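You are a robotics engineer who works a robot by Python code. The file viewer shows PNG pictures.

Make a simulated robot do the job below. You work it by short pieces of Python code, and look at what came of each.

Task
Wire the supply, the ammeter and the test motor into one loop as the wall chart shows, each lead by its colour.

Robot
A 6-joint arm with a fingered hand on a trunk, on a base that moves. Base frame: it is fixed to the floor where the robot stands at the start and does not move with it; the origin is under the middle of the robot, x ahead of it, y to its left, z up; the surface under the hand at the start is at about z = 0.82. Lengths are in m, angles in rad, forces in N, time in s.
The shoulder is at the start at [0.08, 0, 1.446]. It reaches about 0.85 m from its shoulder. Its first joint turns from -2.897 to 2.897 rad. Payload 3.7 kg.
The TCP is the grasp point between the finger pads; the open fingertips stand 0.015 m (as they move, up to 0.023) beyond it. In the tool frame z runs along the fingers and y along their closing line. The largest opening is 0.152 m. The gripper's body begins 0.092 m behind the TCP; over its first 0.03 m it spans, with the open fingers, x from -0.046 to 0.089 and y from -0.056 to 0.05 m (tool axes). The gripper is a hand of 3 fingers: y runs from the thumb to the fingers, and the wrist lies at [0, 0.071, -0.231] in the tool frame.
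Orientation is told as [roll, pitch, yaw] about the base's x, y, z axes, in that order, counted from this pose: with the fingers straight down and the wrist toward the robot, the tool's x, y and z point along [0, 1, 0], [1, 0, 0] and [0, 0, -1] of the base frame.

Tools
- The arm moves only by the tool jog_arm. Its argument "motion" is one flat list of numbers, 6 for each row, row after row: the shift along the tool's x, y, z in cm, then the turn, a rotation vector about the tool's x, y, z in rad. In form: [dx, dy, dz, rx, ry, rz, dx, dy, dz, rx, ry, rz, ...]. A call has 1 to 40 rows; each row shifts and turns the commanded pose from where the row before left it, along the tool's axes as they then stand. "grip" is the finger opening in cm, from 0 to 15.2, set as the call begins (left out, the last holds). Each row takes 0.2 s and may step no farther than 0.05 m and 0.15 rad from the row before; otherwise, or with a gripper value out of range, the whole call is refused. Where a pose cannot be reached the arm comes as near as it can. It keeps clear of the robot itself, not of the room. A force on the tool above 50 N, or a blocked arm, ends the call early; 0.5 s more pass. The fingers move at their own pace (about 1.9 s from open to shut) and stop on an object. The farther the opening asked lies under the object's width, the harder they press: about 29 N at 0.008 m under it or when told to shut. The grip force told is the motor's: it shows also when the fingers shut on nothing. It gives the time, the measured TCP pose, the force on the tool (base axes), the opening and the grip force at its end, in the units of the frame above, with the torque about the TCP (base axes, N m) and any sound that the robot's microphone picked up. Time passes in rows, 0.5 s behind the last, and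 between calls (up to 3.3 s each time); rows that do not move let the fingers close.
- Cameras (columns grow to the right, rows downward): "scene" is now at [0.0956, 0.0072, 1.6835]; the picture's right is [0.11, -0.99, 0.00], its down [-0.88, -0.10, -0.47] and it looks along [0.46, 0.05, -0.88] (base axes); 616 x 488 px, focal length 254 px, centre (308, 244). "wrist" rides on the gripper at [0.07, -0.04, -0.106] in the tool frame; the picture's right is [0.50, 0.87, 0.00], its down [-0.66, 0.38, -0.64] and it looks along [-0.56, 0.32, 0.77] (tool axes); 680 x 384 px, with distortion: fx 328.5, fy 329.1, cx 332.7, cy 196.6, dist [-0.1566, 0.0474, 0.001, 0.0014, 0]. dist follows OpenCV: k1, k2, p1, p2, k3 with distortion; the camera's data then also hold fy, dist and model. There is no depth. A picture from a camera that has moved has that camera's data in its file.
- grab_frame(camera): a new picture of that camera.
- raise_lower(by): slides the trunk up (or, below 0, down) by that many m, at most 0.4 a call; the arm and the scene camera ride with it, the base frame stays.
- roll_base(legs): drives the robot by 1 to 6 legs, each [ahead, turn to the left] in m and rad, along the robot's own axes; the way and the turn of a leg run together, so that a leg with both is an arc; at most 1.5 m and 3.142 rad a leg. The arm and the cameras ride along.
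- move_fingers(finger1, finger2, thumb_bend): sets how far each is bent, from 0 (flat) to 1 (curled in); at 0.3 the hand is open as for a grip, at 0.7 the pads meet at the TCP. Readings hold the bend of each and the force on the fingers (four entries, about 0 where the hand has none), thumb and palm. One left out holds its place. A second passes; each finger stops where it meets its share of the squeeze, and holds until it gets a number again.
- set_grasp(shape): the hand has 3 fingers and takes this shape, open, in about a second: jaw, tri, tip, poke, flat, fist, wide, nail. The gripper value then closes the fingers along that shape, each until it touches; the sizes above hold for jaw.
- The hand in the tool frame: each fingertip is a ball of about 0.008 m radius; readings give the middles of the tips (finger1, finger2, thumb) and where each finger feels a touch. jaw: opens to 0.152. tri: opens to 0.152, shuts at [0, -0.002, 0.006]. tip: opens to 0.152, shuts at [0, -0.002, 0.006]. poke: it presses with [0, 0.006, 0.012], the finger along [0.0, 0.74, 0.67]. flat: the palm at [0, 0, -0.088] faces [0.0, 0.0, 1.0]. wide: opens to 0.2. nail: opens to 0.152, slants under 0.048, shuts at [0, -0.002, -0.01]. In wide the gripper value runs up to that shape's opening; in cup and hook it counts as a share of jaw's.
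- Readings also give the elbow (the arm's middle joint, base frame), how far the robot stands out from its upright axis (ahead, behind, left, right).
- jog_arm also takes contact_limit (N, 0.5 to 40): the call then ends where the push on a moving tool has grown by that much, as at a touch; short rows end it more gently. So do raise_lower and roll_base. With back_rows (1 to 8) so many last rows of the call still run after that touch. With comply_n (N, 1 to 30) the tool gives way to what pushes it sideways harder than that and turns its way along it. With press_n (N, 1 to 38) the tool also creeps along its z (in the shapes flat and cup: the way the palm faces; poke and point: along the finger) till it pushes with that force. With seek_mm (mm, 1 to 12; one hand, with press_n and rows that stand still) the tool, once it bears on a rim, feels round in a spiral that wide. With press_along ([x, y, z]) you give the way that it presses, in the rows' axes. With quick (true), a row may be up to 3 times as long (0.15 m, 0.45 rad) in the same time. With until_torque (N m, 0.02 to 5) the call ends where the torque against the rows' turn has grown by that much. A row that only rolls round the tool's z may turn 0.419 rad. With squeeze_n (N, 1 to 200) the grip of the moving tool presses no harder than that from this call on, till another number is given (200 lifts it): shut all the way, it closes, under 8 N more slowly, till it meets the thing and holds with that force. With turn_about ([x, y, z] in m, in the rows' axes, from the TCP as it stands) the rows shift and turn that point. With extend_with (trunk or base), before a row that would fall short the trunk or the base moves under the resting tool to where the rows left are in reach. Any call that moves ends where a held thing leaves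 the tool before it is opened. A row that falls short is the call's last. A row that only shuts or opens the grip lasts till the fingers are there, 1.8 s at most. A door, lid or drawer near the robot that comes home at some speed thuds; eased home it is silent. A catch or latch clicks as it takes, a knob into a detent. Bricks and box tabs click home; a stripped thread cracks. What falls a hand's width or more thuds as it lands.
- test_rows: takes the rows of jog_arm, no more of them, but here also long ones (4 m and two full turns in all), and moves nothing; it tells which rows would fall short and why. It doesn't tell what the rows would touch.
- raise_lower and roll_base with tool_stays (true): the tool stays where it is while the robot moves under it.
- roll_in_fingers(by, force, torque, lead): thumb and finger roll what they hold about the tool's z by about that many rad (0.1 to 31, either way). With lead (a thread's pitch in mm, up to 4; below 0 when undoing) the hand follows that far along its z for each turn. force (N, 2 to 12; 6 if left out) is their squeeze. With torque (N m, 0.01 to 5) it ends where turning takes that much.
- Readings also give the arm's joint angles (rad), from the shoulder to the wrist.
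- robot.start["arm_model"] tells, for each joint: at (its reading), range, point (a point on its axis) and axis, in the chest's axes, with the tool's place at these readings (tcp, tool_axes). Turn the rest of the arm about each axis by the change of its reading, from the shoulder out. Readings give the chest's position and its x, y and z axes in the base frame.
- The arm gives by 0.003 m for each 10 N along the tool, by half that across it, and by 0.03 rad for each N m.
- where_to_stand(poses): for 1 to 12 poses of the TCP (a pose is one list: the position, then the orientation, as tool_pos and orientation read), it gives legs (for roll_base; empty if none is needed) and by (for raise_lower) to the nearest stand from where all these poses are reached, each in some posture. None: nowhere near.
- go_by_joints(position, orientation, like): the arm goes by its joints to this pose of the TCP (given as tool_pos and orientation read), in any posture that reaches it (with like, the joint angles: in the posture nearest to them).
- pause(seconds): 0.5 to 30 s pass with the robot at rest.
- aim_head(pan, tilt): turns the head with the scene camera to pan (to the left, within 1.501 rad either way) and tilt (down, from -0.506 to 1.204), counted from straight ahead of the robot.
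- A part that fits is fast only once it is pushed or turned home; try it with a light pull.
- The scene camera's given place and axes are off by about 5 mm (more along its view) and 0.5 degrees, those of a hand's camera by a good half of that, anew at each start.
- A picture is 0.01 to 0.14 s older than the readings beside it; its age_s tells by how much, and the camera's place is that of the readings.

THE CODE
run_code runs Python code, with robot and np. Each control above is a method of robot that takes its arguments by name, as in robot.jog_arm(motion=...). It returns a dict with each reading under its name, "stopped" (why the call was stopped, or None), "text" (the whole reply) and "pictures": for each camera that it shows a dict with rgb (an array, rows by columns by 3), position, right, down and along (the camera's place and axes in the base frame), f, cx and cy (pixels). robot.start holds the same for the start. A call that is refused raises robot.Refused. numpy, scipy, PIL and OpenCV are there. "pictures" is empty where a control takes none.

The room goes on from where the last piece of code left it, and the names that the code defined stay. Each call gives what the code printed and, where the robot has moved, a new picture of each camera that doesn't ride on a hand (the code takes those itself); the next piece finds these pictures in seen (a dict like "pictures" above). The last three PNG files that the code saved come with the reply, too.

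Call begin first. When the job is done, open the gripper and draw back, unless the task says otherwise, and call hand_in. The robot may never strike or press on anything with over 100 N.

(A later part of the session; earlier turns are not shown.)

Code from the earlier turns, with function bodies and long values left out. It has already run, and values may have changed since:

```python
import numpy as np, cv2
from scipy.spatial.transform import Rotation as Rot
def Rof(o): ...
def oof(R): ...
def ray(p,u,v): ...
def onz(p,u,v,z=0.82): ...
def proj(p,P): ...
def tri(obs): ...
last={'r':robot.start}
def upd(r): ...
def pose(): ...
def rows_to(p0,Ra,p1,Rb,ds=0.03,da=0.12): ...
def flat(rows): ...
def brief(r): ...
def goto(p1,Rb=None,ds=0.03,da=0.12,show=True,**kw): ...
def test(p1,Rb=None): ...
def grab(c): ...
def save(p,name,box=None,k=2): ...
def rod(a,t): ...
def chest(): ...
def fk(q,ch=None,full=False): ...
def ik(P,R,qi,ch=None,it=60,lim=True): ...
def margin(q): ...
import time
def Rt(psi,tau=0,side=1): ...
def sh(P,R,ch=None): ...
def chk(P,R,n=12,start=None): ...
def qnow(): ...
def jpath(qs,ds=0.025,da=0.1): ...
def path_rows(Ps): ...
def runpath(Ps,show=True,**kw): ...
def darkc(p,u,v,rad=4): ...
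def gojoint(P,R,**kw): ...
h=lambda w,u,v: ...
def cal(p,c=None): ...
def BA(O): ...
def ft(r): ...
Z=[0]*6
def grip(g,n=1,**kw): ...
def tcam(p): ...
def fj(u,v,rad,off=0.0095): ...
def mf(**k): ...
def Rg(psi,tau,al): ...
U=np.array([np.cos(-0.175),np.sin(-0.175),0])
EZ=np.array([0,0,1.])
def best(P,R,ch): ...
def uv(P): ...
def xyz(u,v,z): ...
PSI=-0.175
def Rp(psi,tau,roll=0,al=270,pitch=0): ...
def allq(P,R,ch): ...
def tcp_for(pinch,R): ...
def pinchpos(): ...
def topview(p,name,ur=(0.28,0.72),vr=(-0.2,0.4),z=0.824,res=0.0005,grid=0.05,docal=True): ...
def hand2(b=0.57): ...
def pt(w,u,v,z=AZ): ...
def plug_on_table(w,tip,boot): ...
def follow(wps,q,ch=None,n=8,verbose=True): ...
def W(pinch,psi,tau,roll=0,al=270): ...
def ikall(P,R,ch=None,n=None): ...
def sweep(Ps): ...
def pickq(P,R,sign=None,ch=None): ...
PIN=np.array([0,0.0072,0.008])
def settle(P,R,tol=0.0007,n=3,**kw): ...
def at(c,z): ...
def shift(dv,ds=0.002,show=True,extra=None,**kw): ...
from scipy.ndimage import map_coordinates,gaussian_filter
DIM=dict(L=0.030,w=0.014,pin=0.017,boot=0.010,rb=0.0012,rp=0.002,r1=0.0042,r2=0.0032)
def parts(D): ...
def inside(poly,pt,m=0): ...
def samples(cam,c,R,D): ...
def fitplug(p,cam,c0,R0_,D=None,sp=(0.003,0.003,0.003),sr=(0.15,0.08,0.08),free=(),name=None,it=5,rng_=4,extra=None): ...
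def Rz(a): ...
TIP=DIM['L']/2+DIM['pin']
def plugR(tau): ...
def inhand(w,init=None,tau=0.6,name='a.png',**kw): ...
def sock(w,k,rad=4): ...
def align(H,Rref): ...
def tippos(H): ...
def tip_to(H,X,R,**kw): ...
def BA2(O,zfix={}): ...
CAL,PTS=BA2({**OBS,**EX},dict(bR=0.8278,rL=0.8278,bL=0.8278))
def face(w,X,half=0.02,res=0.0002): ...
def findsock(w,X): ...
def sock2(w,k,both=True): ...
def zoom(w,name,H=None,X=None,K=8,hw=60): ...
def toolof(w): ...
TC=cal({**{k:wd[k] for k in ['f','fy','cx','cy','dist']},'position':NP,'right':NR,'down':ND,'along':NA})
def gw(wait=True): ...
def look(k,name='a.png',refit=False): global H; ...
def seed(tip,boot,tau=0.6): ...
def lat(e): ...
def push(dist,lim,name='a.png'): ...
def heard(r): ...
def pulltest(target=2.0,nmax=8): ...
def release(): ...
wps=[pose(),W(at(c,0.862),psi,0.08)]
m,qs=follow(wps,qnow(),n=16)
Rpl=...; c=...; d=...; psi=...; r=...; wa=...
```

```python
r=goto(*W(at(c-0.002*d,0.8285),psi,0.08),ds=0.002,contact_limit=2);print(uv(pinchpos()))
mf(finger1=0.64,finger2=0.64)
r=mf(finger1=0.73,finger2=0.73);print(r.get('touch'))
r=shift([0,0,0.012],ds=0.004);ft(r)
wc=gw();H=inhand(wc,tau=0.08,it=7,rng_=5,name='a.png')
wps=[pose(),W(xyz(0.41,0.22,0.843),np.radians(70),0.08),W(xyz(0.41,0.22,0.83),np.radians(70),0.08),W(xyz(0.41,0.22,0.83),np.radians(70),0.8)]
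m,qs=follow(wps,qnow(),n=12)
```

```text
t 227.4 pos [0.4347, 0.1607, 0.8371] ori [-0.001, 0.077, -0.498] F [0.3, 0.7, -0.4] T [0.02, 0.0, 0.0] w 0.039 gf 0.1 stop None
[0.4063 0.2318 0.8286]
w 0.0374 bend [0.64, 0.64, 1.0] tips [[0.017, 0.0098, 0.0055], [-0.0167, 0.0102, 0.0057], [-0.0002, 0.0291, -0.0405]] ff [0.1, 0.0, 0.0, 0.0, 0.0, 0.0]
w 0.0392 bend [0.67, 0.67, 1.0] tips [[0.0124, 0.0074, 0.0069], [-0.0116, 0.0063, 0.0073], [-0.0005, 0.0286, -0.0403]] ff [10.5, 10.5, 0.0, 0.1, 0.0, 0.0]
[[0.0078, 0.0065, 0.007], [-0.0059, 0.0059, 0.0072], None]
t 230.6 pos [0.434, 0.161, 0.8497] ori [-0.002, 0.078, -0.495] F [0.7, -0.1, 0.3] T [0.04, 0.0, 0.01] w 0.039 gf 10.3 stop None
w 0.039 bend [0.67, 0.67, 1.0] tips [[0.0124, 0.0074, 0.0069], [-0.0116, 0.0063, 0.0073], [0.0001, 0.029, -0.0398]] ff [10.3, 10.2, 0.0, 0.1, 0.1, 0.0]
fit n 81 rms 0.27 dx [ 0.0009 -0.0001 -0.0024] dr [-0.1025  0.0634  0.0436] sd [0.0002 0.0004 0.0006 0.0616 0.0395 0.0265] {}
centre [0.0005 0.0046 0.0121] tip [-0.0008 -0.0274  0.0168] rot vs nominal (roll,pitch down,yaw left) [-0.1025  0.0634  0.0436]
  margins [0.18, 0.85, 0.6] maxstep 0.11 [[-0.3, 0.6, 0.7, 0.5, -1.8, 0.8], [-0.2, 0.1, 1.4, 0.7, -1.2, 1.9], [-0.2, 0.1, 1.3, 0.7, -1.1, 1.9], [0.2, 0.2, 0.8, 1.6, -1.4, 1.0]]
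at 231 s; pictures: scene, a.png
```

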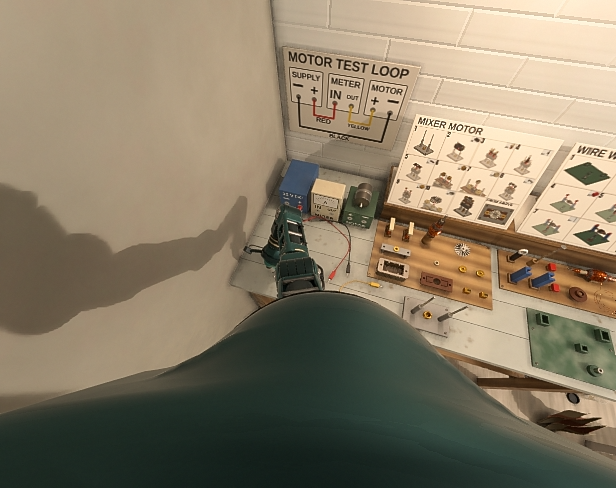

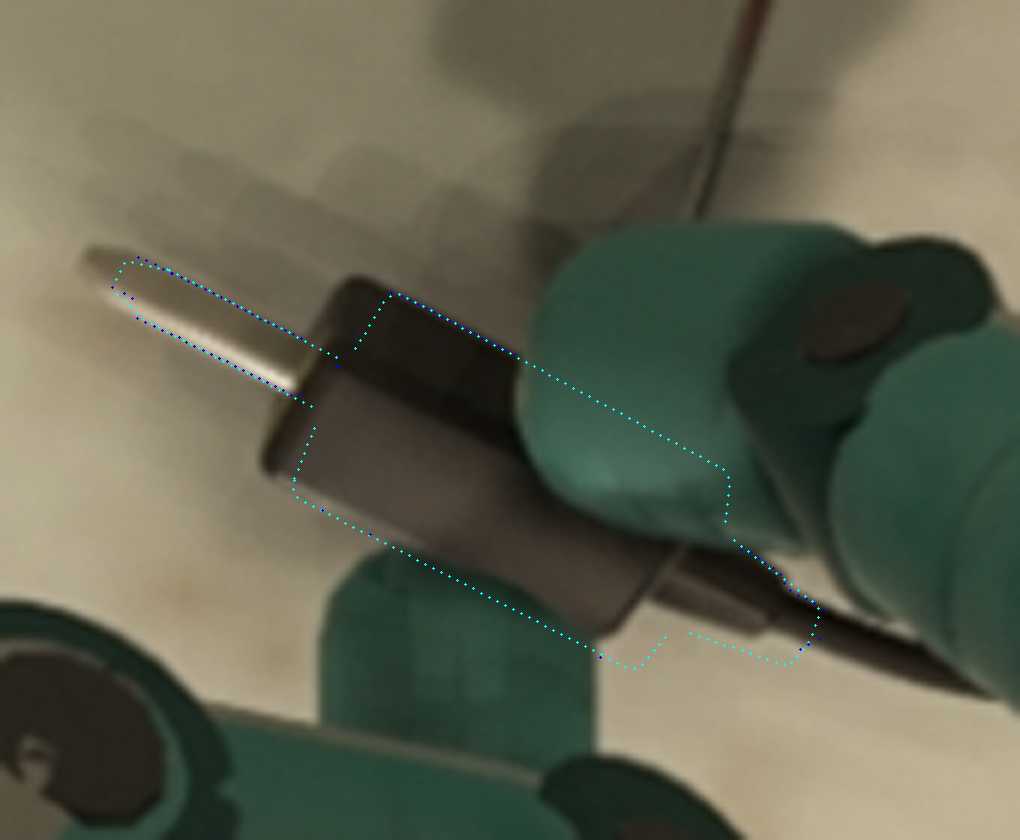

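```python
import io,contextlib
def score(w,cam,c,R):
    im=np.sqrt(gaussian_filter(w['rgb'].astype(float),(0.4,0.4,0))+5);rgb=gaussian_filter(w['rgb'].astype(float),(0.5,0.5,0));teal=cv2.dilate((rgb[...,1]>1.22*rgb[...,0]+2).astype(np.uint8),np.ones((5,5)))
    S=samples(cam,c,R,DIM);X=np.array([s[4] for s in S]);N=np.array([s[5] for s in S]);ok=teal[np.round(X[:,1]).astype(int),np.round(X[:,0]).astype(int)]==0
    f=lambda xy:np.stack([map_coordinates(im[...,ch],[xy[:,1],xy[:,0]],order=1) for ch in range(3)],1)
    g=np.linalg.norm(f(X+0.7*N)-f(X-0.7*N),axis=1);return float(np.minimum(g,2.0)[ok].sum())
def inhand_ms(w,taus=(0.6,),name='a.png',ref=0.6):
    mx=np.array(last['r']['fingertips'])[:2,0].mean();cand=[]
    for tau in taus:
      for yaw in (-0.06,0,0.06):
        for dx in np.arange(-0.002,0.0091,0.001):
          for dz in (-0.003,-0.0015,0):
            Rr=plugR(tau)@Rz(yaw);c0=PIN+[mx,0,0]+Rr@[dx,0,dz];cand.append((score(w,TC,c0,Rr),c0,Rr))
    cand.sort(key=lambda x:-x[0]);res=[]
    for s_,c0,Rr in cand[:4]:
        with contextlib.redirect_stdout(io.StringIO()):h_=inhand(w,(c0,Rr),name=None,it=4,rng_=3)
        res.append((score(w,TC,*h_),h_))
    res.sort(key=lambda x:-x[0]);print('scores',[round(x[0]) for x in res])
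    h_=inhand(w,res[0][1],tau=ref,name=name,it=2,rng_=1.5)
    print('tau_rel',round(float(np.arcsin(h_[1][2,0])),3),'centre ahead of pinch',h_[1].T@(h_[0]-PIN-[mx,0,0]));return h_
t=time.time();H=inhand_ms(wc,(0.08,),ref=0.08,name=None);print(time.time()-t)
goto(*wps[1],ds=0.012,da=0.08)
r=goto(*W(xyz(0.41,0.22,0.826),np.radians(70),0.08),ds=0.001,contact_limit=2);print(uv(pinchpos()))
def tilt_steps(n,dt=0.08,fmax=4.0,fmin=1.5):
    for i in range(n):
        f=last['r'].get('mean force',last['r']['contact_force'])[2]
        dz=np.clip((f-fmax)*0.0003,0,0.002) if f>fmax else (-0.0004 if f<fmin else 0)
        p_,R_=pose()
        r=upd(robot.jog_arm(motion=flat([list(R_.T@EZ*dz*50)+[-dt/2,0,0]]*2+[Z,Z,Z]),turn_about=PIN.tolist()))
        p_,R_=pose();print('tau',round(float(np.arccos(-R_[2,2])),2),'z',round(pinchpos()[2],4),'F',r.get('mean force'),r['finger forces'][:2],r['stopped'],heard(r))
        if r['stopped'] or 'out of reach' in r['text']:print(r['text']);break
R_a=Rp(1.2,0.1);R_b=Rp(1.2,0.2);print(Rot.from_matrix(R_a.T@R_b).as_rotvec())
save(gw(),'a.png')
```

```text
scores [229, 228, 226, 226]
fit n 131 rms 0.26 dx [ 0.      0.     -0.0001] dr [0.0057 0.0083 0.005 ] sd [0.0001 0.0002 0.0004 0.0307 0.0216 0.0122] {}
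centre [0.     0.0019 0.014 ] tip [-0.0018 -0.0301  0.0186] rot vs nominal (roll,pitch down,yaw left) [0.0281 0.0639 0.0573]
tau_rel 0.143 centre ahead of pinch [ 0.0061 -0.0001 -0.0051]
6.206751108169556
t 235.0 pos [0.4439, 0.1513, 0.8501] ori [-0.002, 0.082, -1.92] F [-0.9, -0.5, 0.8] T [-0.04, 0.0, 0.0] w 0.0392 gf 10.1 stop None
t 238.5 pos [0.4429, 0.1513, 0.8384] ori [0.0, 0.082, -1.918] F [0.1, -0.7, 0.9] T [-0.04, 0.03, -0.01] w 0.0389 gf 10.4 stop stopped in row 15: the force on the tool changed by as much as was asked; the commanded pose now lies on the row's line, as far along as the tool got
[0.4087 0.2197 0.8298]
[ 0.1 -0.  -0. ]
at 239 s; pictures: scene, a.png
```

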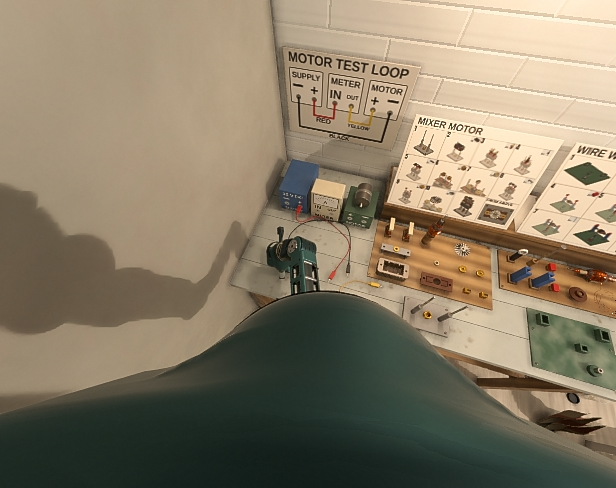

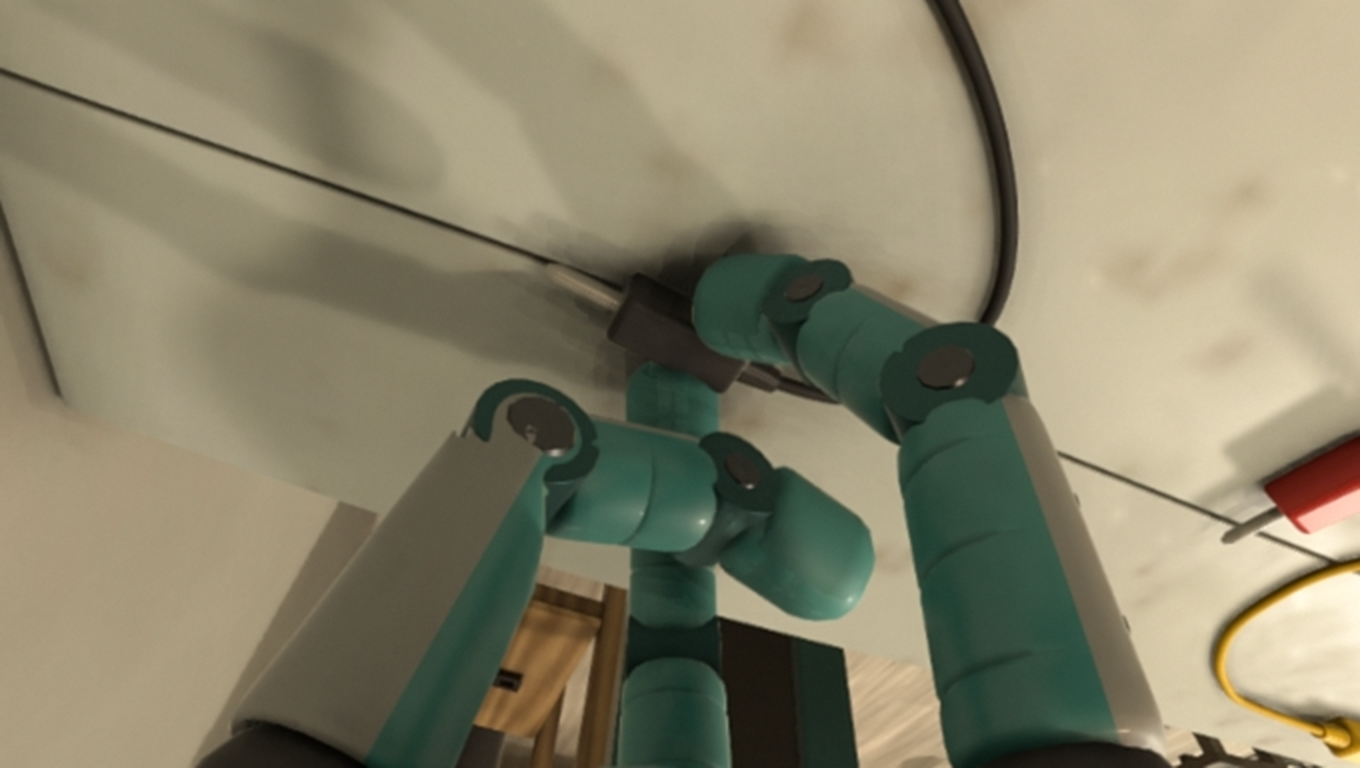

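```python
DIMR=dict(DIM)
_=fitplug(wa,cal(wa),c,Rz(psi),sp=(.003,.003,.0002),sr=(.01,.01,.08),free=('L','w','boot','r1','r2'),it=3,rng_=2)
def tilt_steps(n,dt=0.08,fmax=4.0,fmin=1.5):
    for i in range(n):
        f=last['r'].get('mean force',last['r']['contact_force'])[2]
        dz=np.clip((f-fmax)*0.0003,0,0.002) if f>fmax else (-0.0004 if f<fmin else 0)
        p_,R_=pose()
        r=upd(robot.jog_arm(motion=flat([list(R_.T@EZ*dz*50)+[dt/2,0,0]]*2+[Z,Z,Z]),turn_about=PIN.tolist()))
        p_,R_=pose();print('tau',round(float(np.arccos(-R_[2,2])),2),'z',round(pinchpos()[2],4),'F',r.get('mean force'),r['finger forces'][:2],r['stopped'],heard(r))
        if r['stopped'] or 'out of reach' in r['text']:print(r['text']);break
tilt_steps(5)
w=gw();save(w,'a.png',(250,90,450,250),6)
```

```text
fit n 148 rms 0.25 dx [ 0.  0. -0.] dr [-0.0004 -0.0018 -0.0014] sd [0.0001 0.0001 0.0002 0.0099 0.0097 0.0052] {'L': np.float64(0.0293), 'w': np.float64(0.0123), 'boot': np.float64(0.0103), 'r1': np.float64(0.0039), 'r2': np.float64(0.0026)}
tau 0.16 z 0.8302 F [-0.08, 0.13, 0.77] [10.7, 10.8] None []
tau 0.24 z 0.8301 F [-0.43, -0.32, 1.94] [10.8, 11.0] None []
tau 0.32 z 0.8292 F [-0.3, 0.4, 3.34] [11.0, 11.3] None []
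tau 0.4 z 0.8312 F [0.62, 0.45, 4.54] [11.8, 11.1] None []
tau 0.48 z 0.8313 F [-0.18, -1.02, 4.51] [11.5, 11.3] None []
at 245 s; pictures: scene, a.png
```

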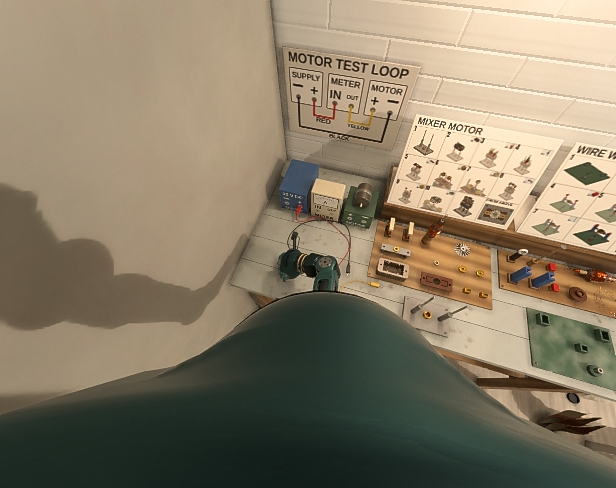

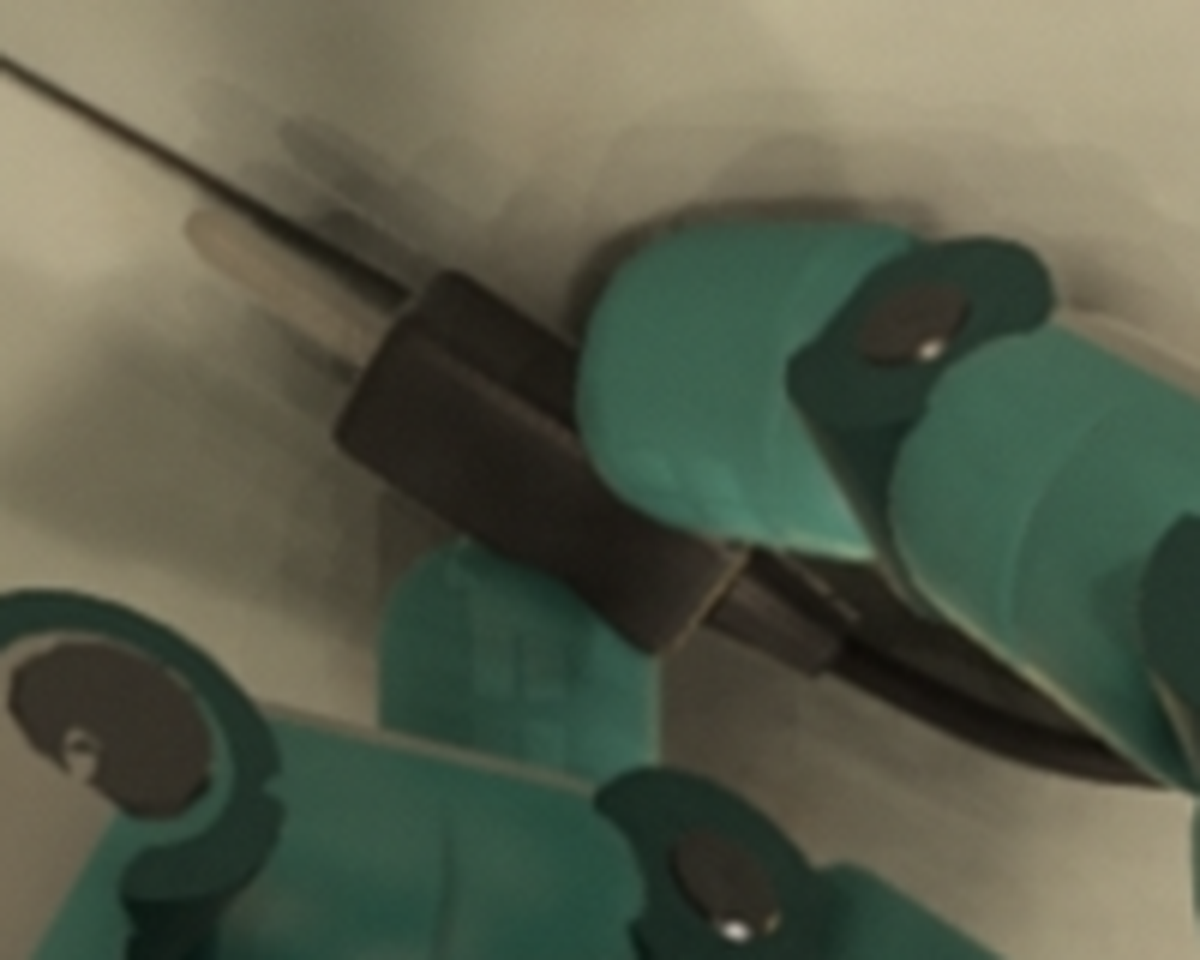

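```python
H=inhand_ms(w,(0.2,0.3,0.4),name=None)
tilt_steps(4,fmax=5,fmin=3)
w=gw();H=inhand_ms(w,(0.4,0.5,0.6,0.7),name='a.png')
```

```text
scores [221, 221, 221, 220]
fit n 131 rms 0.33 dx [ 0. -0.  0.] dr [ 0.0054 -0.0016 -0.0009] sd [0.0001 0.0003 0.0005 0.026  0.0206 0.0102] {}
centre [0.0002 0.0029 0.0142] tip [ 0.0002 -0.0282  0.0235] rot vs nominal (roll,pitch down,yaw left) [ 0.0661 -0.3091  0.0091]
tau_rel 0.291 centre ahead of pinch [ 0.0059 -0.0001 -0.0047]
tau 0.56 z 0.8311 F [-0.38, -0.48, 5.3] [11.3, 11.8] None []
tau 0.63 z 0.8312 F [-0.23, -0.66, 5.1] [11.5, 11.5] None []
tau 0.72 z 0.8312 F [-0.45, -0.9, 4.48] [11.3, 11.6] None []
tau 0.8 z 0.8302 F [-0.45, -0.85, 5.16] [11.7, 11.9] None []
scores [184, 184, 130, 122]
fit n 123 rms 0.28 dx [ 0.  0. -0.] dr [ 0.0011 -0.001  -0.0005] sd [0.0001 0.0002 0.0004 0.0249 0.0142 0.0075] {}
centre [0.0002 0.0037 0.0143] tip [-0.0004 -0.0237  0.0316] rot vs nominal (roll,pitch down,yaw left) [ 0.0344 -0.0337  0.0201]
tau_rel 0.566 centre ahead of pinch [ 0.0064 -0.0001 -0.0034]
at 250 s; pictures: scene, a.png
```

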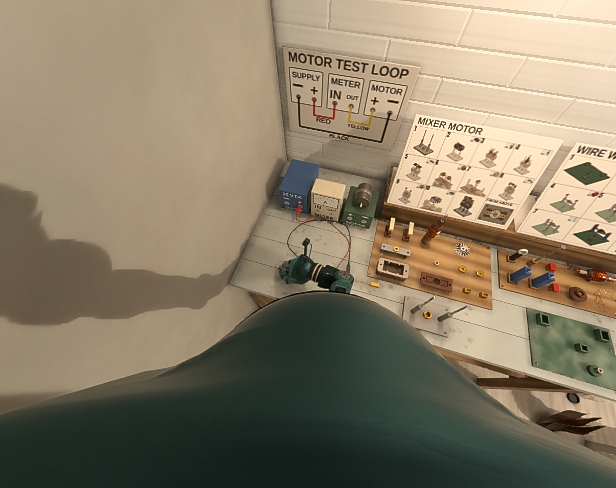

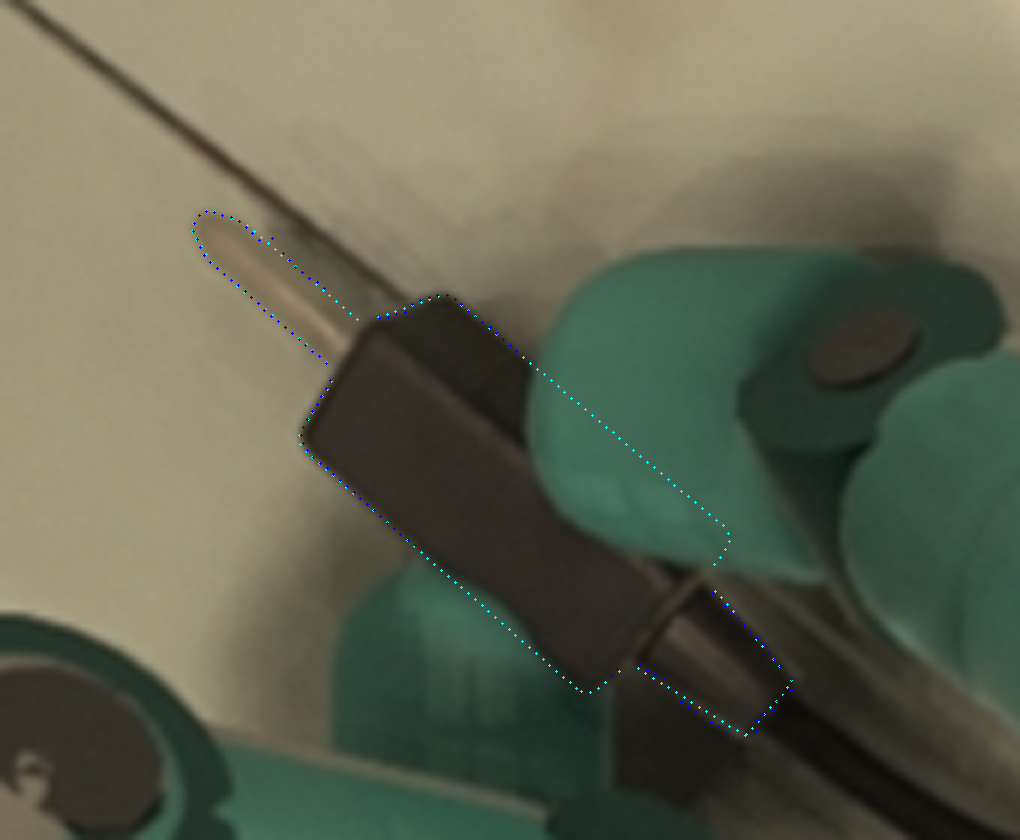

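```python
r=shift([0,0,0.03],ds=0.005);ft(r)
w=gw();H=inhand(w,H,name=None,it=4,rng_=3);print(H)
s1=W(xyz(0.46,0.23,0.90),0.9,0.57);follow([pose(),s1],qnow())
goto(*s1,ds=0.012,da=0.07)
ch=(np.array([0,0,1.4456-0.11]),np.eye(3))
print(allq(*W(xyz(0.665,0.293,0.866),PSI,0.57),ch),allq(*W(xyz(0.46,0.23,0.90),0.9,0.57),ch))
print(last['r']['chest position'])
```

```text
t 252.1 pos [0.4411, 0.1435, 0.8706] ori [0.001, 0.795, -1.924] F [-0.4, -0.8, -0.6] T [0.04, 0.0, 0.02] w 0.0389 gf 11.3 stop None
w 0.0389 bend [0.67, 0.67, 1.0] tips [[0.0124, 0.0074, 0.0069], [-0.0116, 0.0063, 0.0073], [0.0004, 0.0291, -0.0412]] ff [10.5, 10.5, 0.0, 0.0, 0.0, 0.0]
fit n 72 rms 0.41 dx [0.0003 0.0006 0.0007] dr [-0.0057  0.0479  0.0113] sd [0.0002 0.0003 0.0005 0.0377 0.0323 0.0194] {}
centre [-0.0004  0.003   0.0138] tip [-0.0014 -0.0235  0.0324] rot vs nominal (roll,pitch down,yaw left) [0.028  0.0139 0.0321]
(array([-0.0004,  0.003 ,  0.0138]), array([[-0.0323, -0.9991,  0.0277],
       [-0.8173,  0.0104, -0.5762],
       [ 0.5754, -0.0413, -0.8169]]))
  margins [0.68] maxstep 0.09 [[0.2, 0.1, 1.0, 1.6, -1.4, 1.2], [-0.0, 0.0, 1.5, 1.2, -0.9, 1.7]]
t 254.2 pos [0.495, 0.1487, 0.9097] ori [0.006, 0.574, -2.237] F [-0.3, -0.4, -0.7] T [-0.01, 0.01, -0.01] w 0.039 gf 10.1 stop None
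[(0.84, [-0.4, 0.6, 0.9, -1.1, -0.6, -1.9]), (0.32, [-0.4, 0.6, 0.9, 2.0, 0.6, 1.2])] [(0.62, [-0.0, 0.0, 1.9, 1.0, -1.1, 2.2])]
[0.0006, 0.0, 1.4563]
at 254 s; pictures: scene
```

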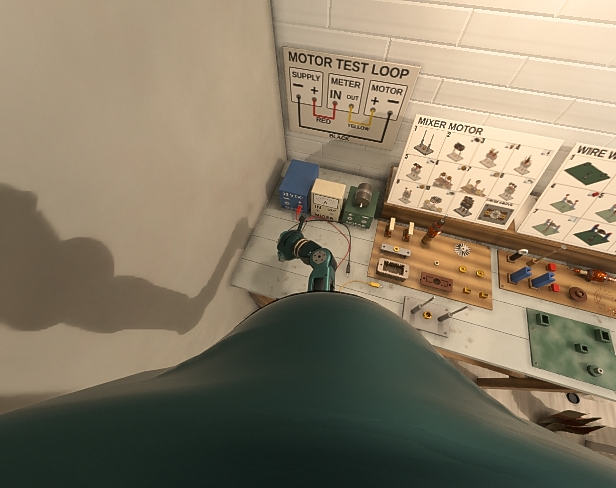

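```python
r=upd(robot.raise_lower(by=-0.07,tool_stays=True));brief(r);print(qnow(),r['chest position'])
goto(*W(xyz(0.46,0.23,0.875),0.9,0.57))
qb=pickq(*W(xyz(0.53,0.25,0.87),PSI,0.57),1);print(qb)
Ps=jpath([qnow(),qb],0.014,0.06);sweep(Ps);print(len(Ps))
print(robot.test_rows(motion=flat(path_rows(Ps)[:40]))['text'])
```

```text
t 255.6 pos [0.4945, 0.1487, 0.9102] ori [0.006, 0.574, -2.235] F [-0.2, -0.1, 0.1] T [0.03, -0.01, -0.03] w 0.0388 gf 10.7 stop None
[-0.016  0.003  0.     1.772  1.061 -1.011  2.026] [-0.0004, 0.0003, 1.3884]
t 256.3 pos [0.4947, 0.1484, 0.8854] ori [-0.007, 0.574, -2.246] F [-0.1, 0.4, -0.7] T [0.02, -0.02, 0.01] w 0.0392 gf 9.8 stop None
[-0.5448  0.1817  0.      1.4379  2.0571  0.792   1.1812]
tips [0.4368 0.19   0.8708] [0.5848 0.2867 0.9609] | body [0.3735 0.1238 0.8981] [0.5746 0.305  1.0652] | wrist [0.3473 0.0671 1.0364] [0.3768 0.25   1.04  ]
34
would fall short: row 22, 23, 24, 25, 26, 27 (row 22: the arm can't take that pose from this posture; short by 0.003 m and 0.035 rad; another posture of the arm reaches the last pose; with extend_with the robot looks for a place from which the rows are in reach)
fingertips at the last pose, as now bent (base frame): [[0.565, 0.143, 0.872], [0.569, 0.166, 0.872], [0.523, 0.162, 0.9]]
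at 256 s; pictures: scene
```

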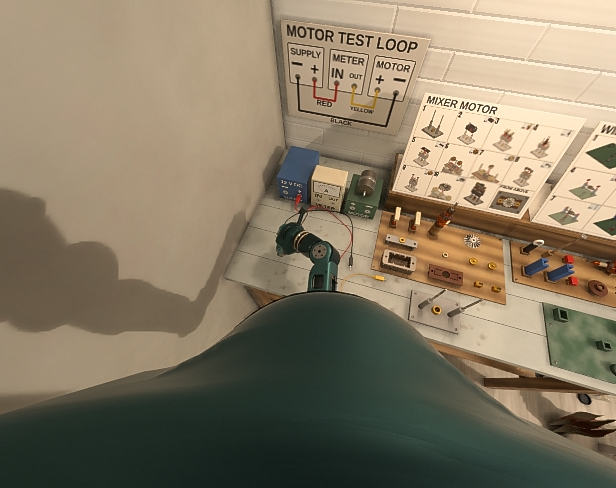

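```python
def byj(q):
    P_,R_=fk(q);r=upd(robot.go_by_joints(position=P_.tolist(),orientation=oof(R_).tolist(),like=q.tolist()));brief(r);print(qnow());return r
def cross(qb,ds=0.014,da=0.06):
    qa=qnow()
    if qa[5]*qb[5]>0: return runpath(jpath([qa,qb],ds,da))
    s=np.sign(qa[5]);t1=max(0,(s*0.3-qa[5])/(qb[5]-qa[5]));t2=min(1,(-s*0.3-qa[5])/(qb[5]-qa[5]))
    if t1>0: runpath(jpath([qa,qa+(qb-qa)*t1],ds,da))
    r=byj(qa+(qb-qa)*t2)
    if t2<1: r=runpath(jpath([qnow(),qb],ds,da))
    return r
r=cross(qb);ft(r);print(qnow())
wc=gw();save(wc,'a.png')
```

```text
t 259.3 pos [0.594, 0.1751, 0.9558] ori [0.064, 0.919, -2.581] F [0.6, 0.1, -0.4] T [0.01, 0.01, 0.01] w 0.0392 gf 10.6 stop None
Traceback (most recent call last):
  File "code69", line 12, in <module>
    r=cross(qb);ft(r);print(qnow())
  File "code69", line 9, in cross
    r=byj(qa+(qb-qa)*t2)
  File "code69", line 3, in byj
    P_,R_=fk(q);r=upd(robot.go_by_joints(position=P_.tolist(),orientation=oof(R_).tolist(),like=q.tolist()));brief(r);print(qnow());return r
                      ~~~~~~~~~~~~~~~~~~^^^^^^^^^^^^^^^^^^^^^^^^^^^^^^^^^^^^^^^^^^^^^^^^^^^^^^^^^^^^^^^^^^^
Refused: it found no way there; nothing moved
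at 259 s; pictures: scene
```

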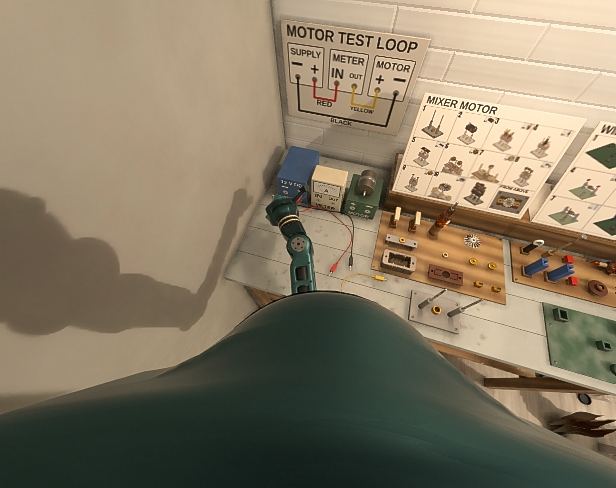

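```python
qa=qnow();print(qa)
def tr(rows):
    t_=robot.test_rows(motion=flat(rows[:40]))['text'].split('\n')[0];print(len(rows),t_[:200]);return 'every row' in t_
qc=qa.copy();qc[0]=-0.42;qc[5]=0.35
for qs_ in ([qa,qb],[qa,qc,qb]):
  for ds,da in [(0.014,0.06),(0.03,0.1)]:
    Ps=jpath(qs_,ds,da);tr(path_rows(Ps))
sweep(Ps)
```

```text
[-0.211  0.066  0.     1.592  1.449 -0.3    1.674]
17 every row is in reach
10 every row is in reach
19 every row is in reach
12 every row is in reach
tips [0.4853 0.2345 0.8709] [0.5747 0.2842 0.9699] | body [0.4355 0.1485 0.8982] [0.5709 0.305  1.0741] | wrist [0.343  0.1338 1.0366] [0.3747 0.25   1.0378]
at 259 s; pictures: scene
```

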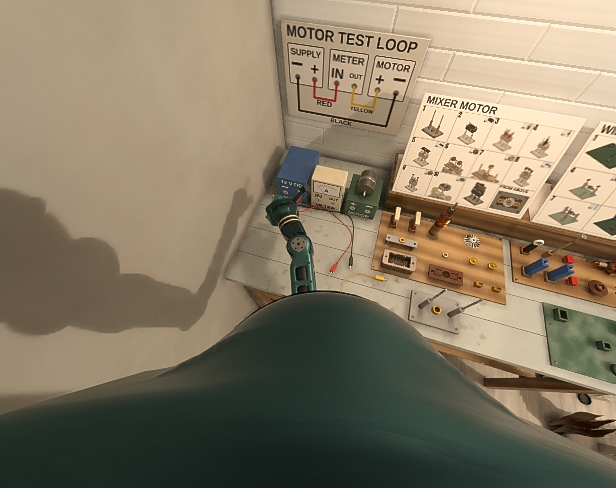

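```python
r=upd(robot.jog_arm(motion=flat(path_rows(jpath([qa,qb],0.014,0.06)))));brief(r);print(qnow(),qb);ft(r)
wc=gw();save(wc,'a.png')
H=inhand_ms(wc,(0.55,0.6),name='b.png')
```

```text
t 263.2 pos [0.5687, 0.1548, 0.8829] ori [0.004, 0.569, 2.97] F [-0.2, 0.0, -1.2] T [0.01, 0.02, 0.0] w 0.0392 gf 10.5 stop None
[-0.545  0.185  0.     1.438  2.061  0.791  1.175] [-0.5448  0.1817  0.      1.4379  2.0571  0.792   1.1812]
w 0.0392 bend [0.67, 0.67, 1.0] tips [[0.0124, 0.0074, 0.0069], [-0.0116, 0.0063, 0.0073], [-0.0007, 0.0288, -0.0409]] ff [10.5, 10.6, 0.0, 0.1, 0.0, 0.0]
scores [220, 186, 168, 168]
fit n 109 rms 0.34 dx [-0.     -0.0001  0.0001] dr [-0.0574 -0.0221 -0.015 ] sd [0.0001 0.0003 0.0003 0.0676 0.0188 0.014 ] {}
centre [0.0009 0.0026 0.0139] tip [ 0.0003 -0.0274  0.0263] rot vs nominal (roll,pitch down,yaw left) [-0.171  -0.2089  0.0002]
tau_rel 0.392 centre ahead of pinch [ 0.0065  0.     -0.0037]
at 264 s; pictures: scene, a.png, b.png
```

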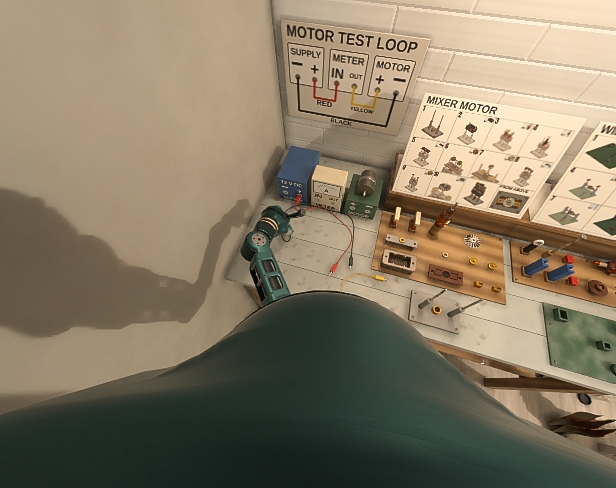

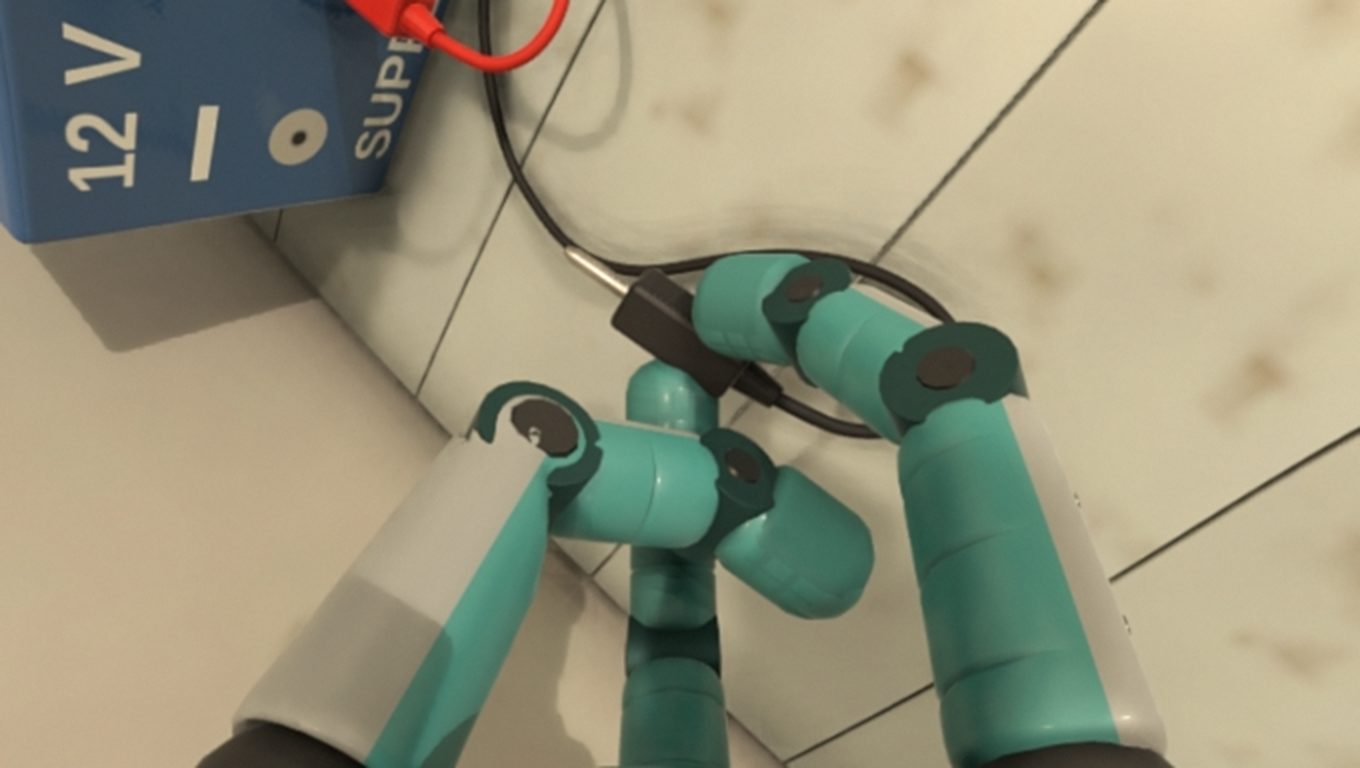

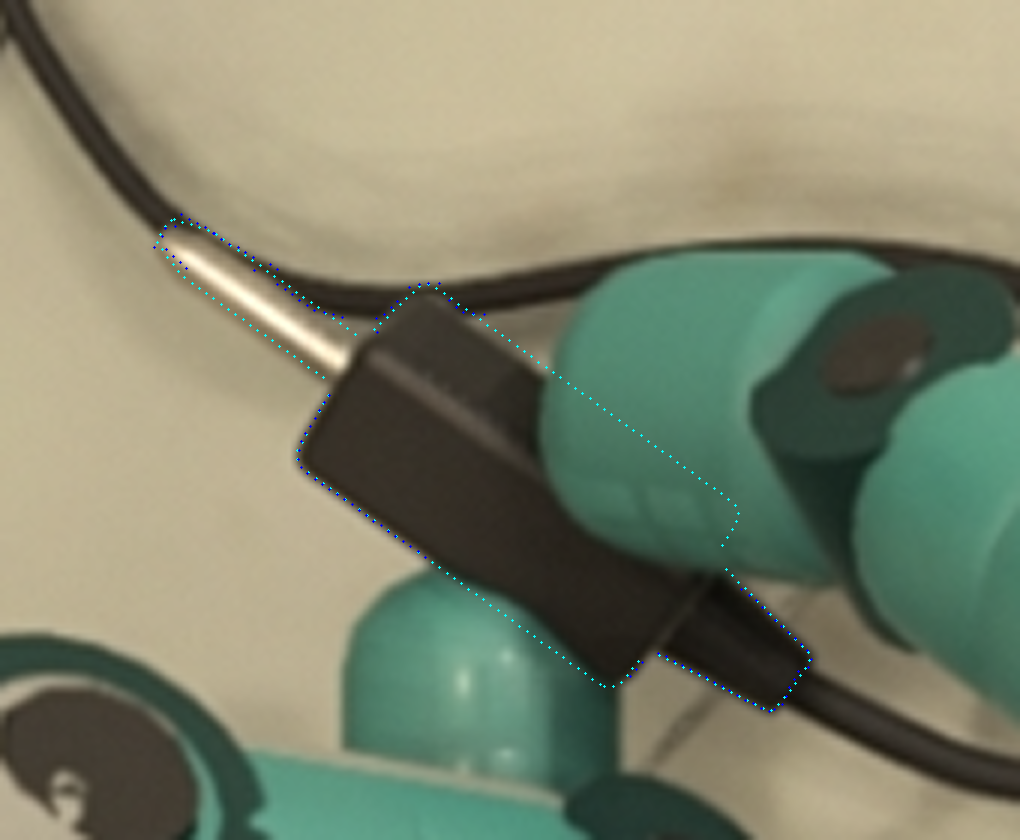

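```python
for dz in (-0.06,-0.08,-0.10,-0.12):
    ch=(np.array([0,0,1.4456+dz]),np.eye(3));print(dz)
    q,e=ik(*W(xyz(0.59,0.293,0.869),PSI,0.42),qnow(),ch)
    follow([W(xyz(0.59,0.293,0.869),PSI,0.42),W(xyz(0.65,0.293,0.869),PSI,0.42),W(xyz(0.65,0.293,0.869),PSI,0.8),W(xyz(0.665,0.293,0.869),PSI,0.65)],q,ch);print(e,margin(q))
```

```text
-0.06
  margins [0.21, 0.23, 0.25] maxstep 0.12 [[-0.5, 0.5, 1.1, 2.2, 0.8, 1.1], [-0.4, 0.7, 0.6, 2.0, 0.6, 1.3], [-0.5, 0.6, 0.5, 1.2, 0.7, 2.1], [-0.4, 0.7, 0.4, 1.4, 0.6, 1.9]]
0.0 0.18754563807423852
-0.08
  margins [0.15, 0.28, 0.29] maxstep 0.12 [[-0.5, 0.5, 1.2, 2.3, 0.8, 1.0], [-0.4, 0.7, 0.8, 2.2, 0.7, 1.1], [-0.5, 0.6, 0.7, 1.3, 0.7, 1.9], [-0.4, 0.6, 0.7, 1.6, 0.6, 1.7]]
0.0 0.1354967469548668
-0.1
  margins [0.1, 0.26, 0.3] maxstep 0.12 [[-0.5, 0.5, 1.2, 2.3, 0.9, 0.9], [-0.4, 0.7, 0.9, 2.3, 0.7, 1.0], [-0.5, 0.5, 0.9, 1.5, 0.7, 1.7], [-0.4, 0.6, 0.8, 1.8, 0.6, 1.5]]
0.0 0.0832903749563384
-0.12
  margins [0.05, 0.21, 0.3] maxstep 0.12 [[-0.5, 0.5, 1.3, 2.4, 0.9, 0.9], [-0.4, 0.7, 1.0, 2.3, 0.8, 0.9], [-0.5, 0.5, 1.0, 1.6, 0.7, 1.6], [-0.4, 0.6, 0.9, 1.9, 0.6, 1.3]]
0.0 0.031154481078997875
at 264 s; pictures: none, as the robot has not moved
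```

```python
r=upd(robot.raise_lower(by=-0.012,tool_stays=True))
RI=align(H,Rp(PSI,0.41))
P=PTS['S-']-0.03*U-RI@(H[0]+TIP*H[1][:,0]);follow([pose(),(P,RI)],qnow())
goto(P,RI,ds=0.008,contact_limit=3)
wc=gw();save(wc,'a.png')
H=inhand_ms(wc,(0.36,0.42),name='b.png',ref=0.4)
X=sock2(wc,'S-',False)
```

```text
margins [0.15] maxstep 0.09 [[-0.5, 0.2, 1.5, 2.1, 0.8, 1.1], [-0.5, 0.6, 0.9, 2.2, 0.8, 1.1]]
t 268.6 pos [0.6558, 0.1811, 0.8798] ori [-0.003, 0.397, 2.947] F [0.3, -0.2, 0.4] T [0.02, -0.03, -0.03] w 0.0391 gf 9.9 stop None
scores [221, 221, 206, 206]
fit n 116 rms 0.24 dx [ 0.  0. -0.] dr [0.0005 0.0008 0.0004] sd [0.0001 0.0002 0.0004 0.0239 0.0183 0.0091] {}
centre [0.0006 0.0027 0.0139] tip [ 0.0002 -0.0276  0.0254] rot vs nominal (roll,pitch down,yaw left) [ 0.0543 -0.0358  0.0131]
tau_rel 0.364 centre ahead of pinch [ 0.0063 -0.0005 -0.0039]
S- px [[236.3, 89.1]] [0.98] [0.6788 0.2924 0.8652]
at 269 s; pictures: scene, a.png, b.png
```

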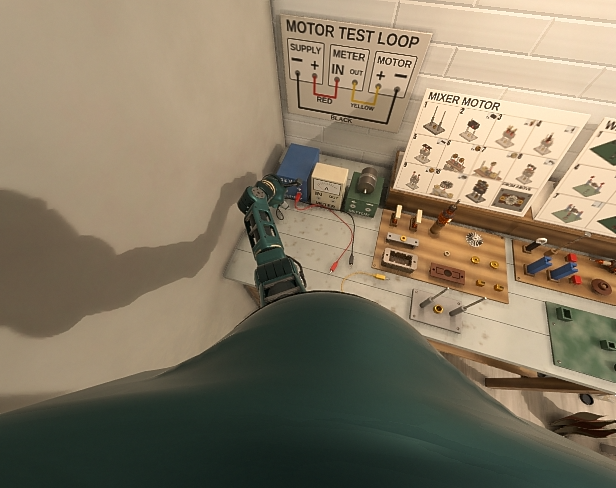

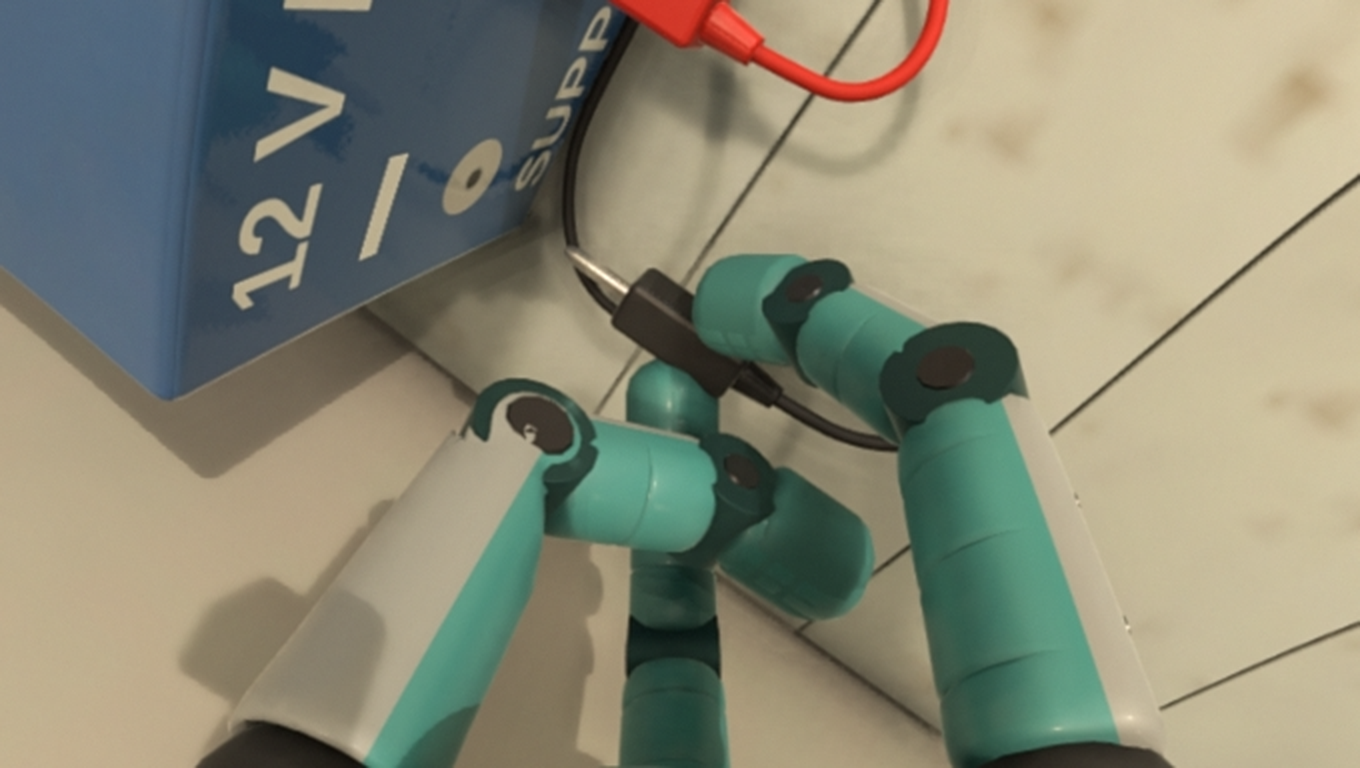

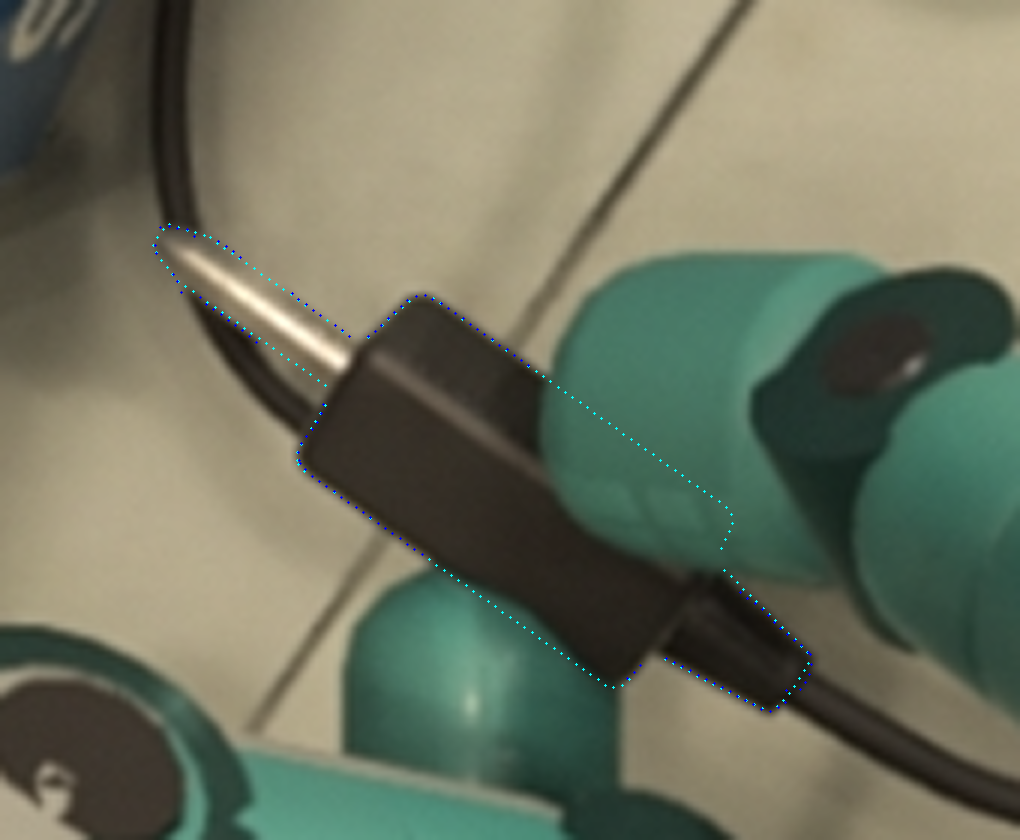

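```python
def approach(k,gap=0.004,n=3):
    w,X,e=look(k)
    if e@U>0.012:
        shift(e-0.010*U,ds=0.004,contact_limit=3);w,X,e=look(k)
    for i in range(n):
        if np.linalg.norm(lat(e))<0.0007 and e@U<gap+0.002:break
        shift(lat(e)+max(0,e@U-gap)*U,contact_limit=3);w,X,e=look(k)
    return w,X,e
def sock2(w,k,both=False,_f=sock2): return _f(w,k,both)
w,X,e=approach('S-')
```

```text
S- px [[236.1, 88.8]] [0.98] [0.6789 0.2923 0.8652]
socket-tip [ 0.0279  0.0001 -0.0016] pin dir [ 0.9995 -0.0047  0.0319]
t 271.0 pos [0.6738, 0.1788, 0.8773] ori [-0.001, 0.395, 2.947] F [0.5, 0.1, -0.2] T [0.03, 0.0, 0.01] w 0.0392 gf 10.3 stop None
S- px [[266.3, 111.0]] [0.92] [0.6776 0.2914 0.8643]
socket-tip [ 0.0101  0.0004 -0.0017] pin dir [ 0.9995 -0.0039  0.0312]
t 272.6 pos [0.6804, 0.1796, 0.8755] ori [-0.003, 0.397, 2.949] F [-0.8, 0.9, 0.5] T [0.01, -0.01, 0.0] w 0.0389 gf 10.7 stop None
S- px [[274.7, 118.4]] [0.85] [0.679  0.2915 0.8648]
socket-tip [ 0.0042 -0.0002  0.0004] pin dir [ 0.9995 -0.0042  0.03  ]
at 273 s; pictures: scene, a.png
```

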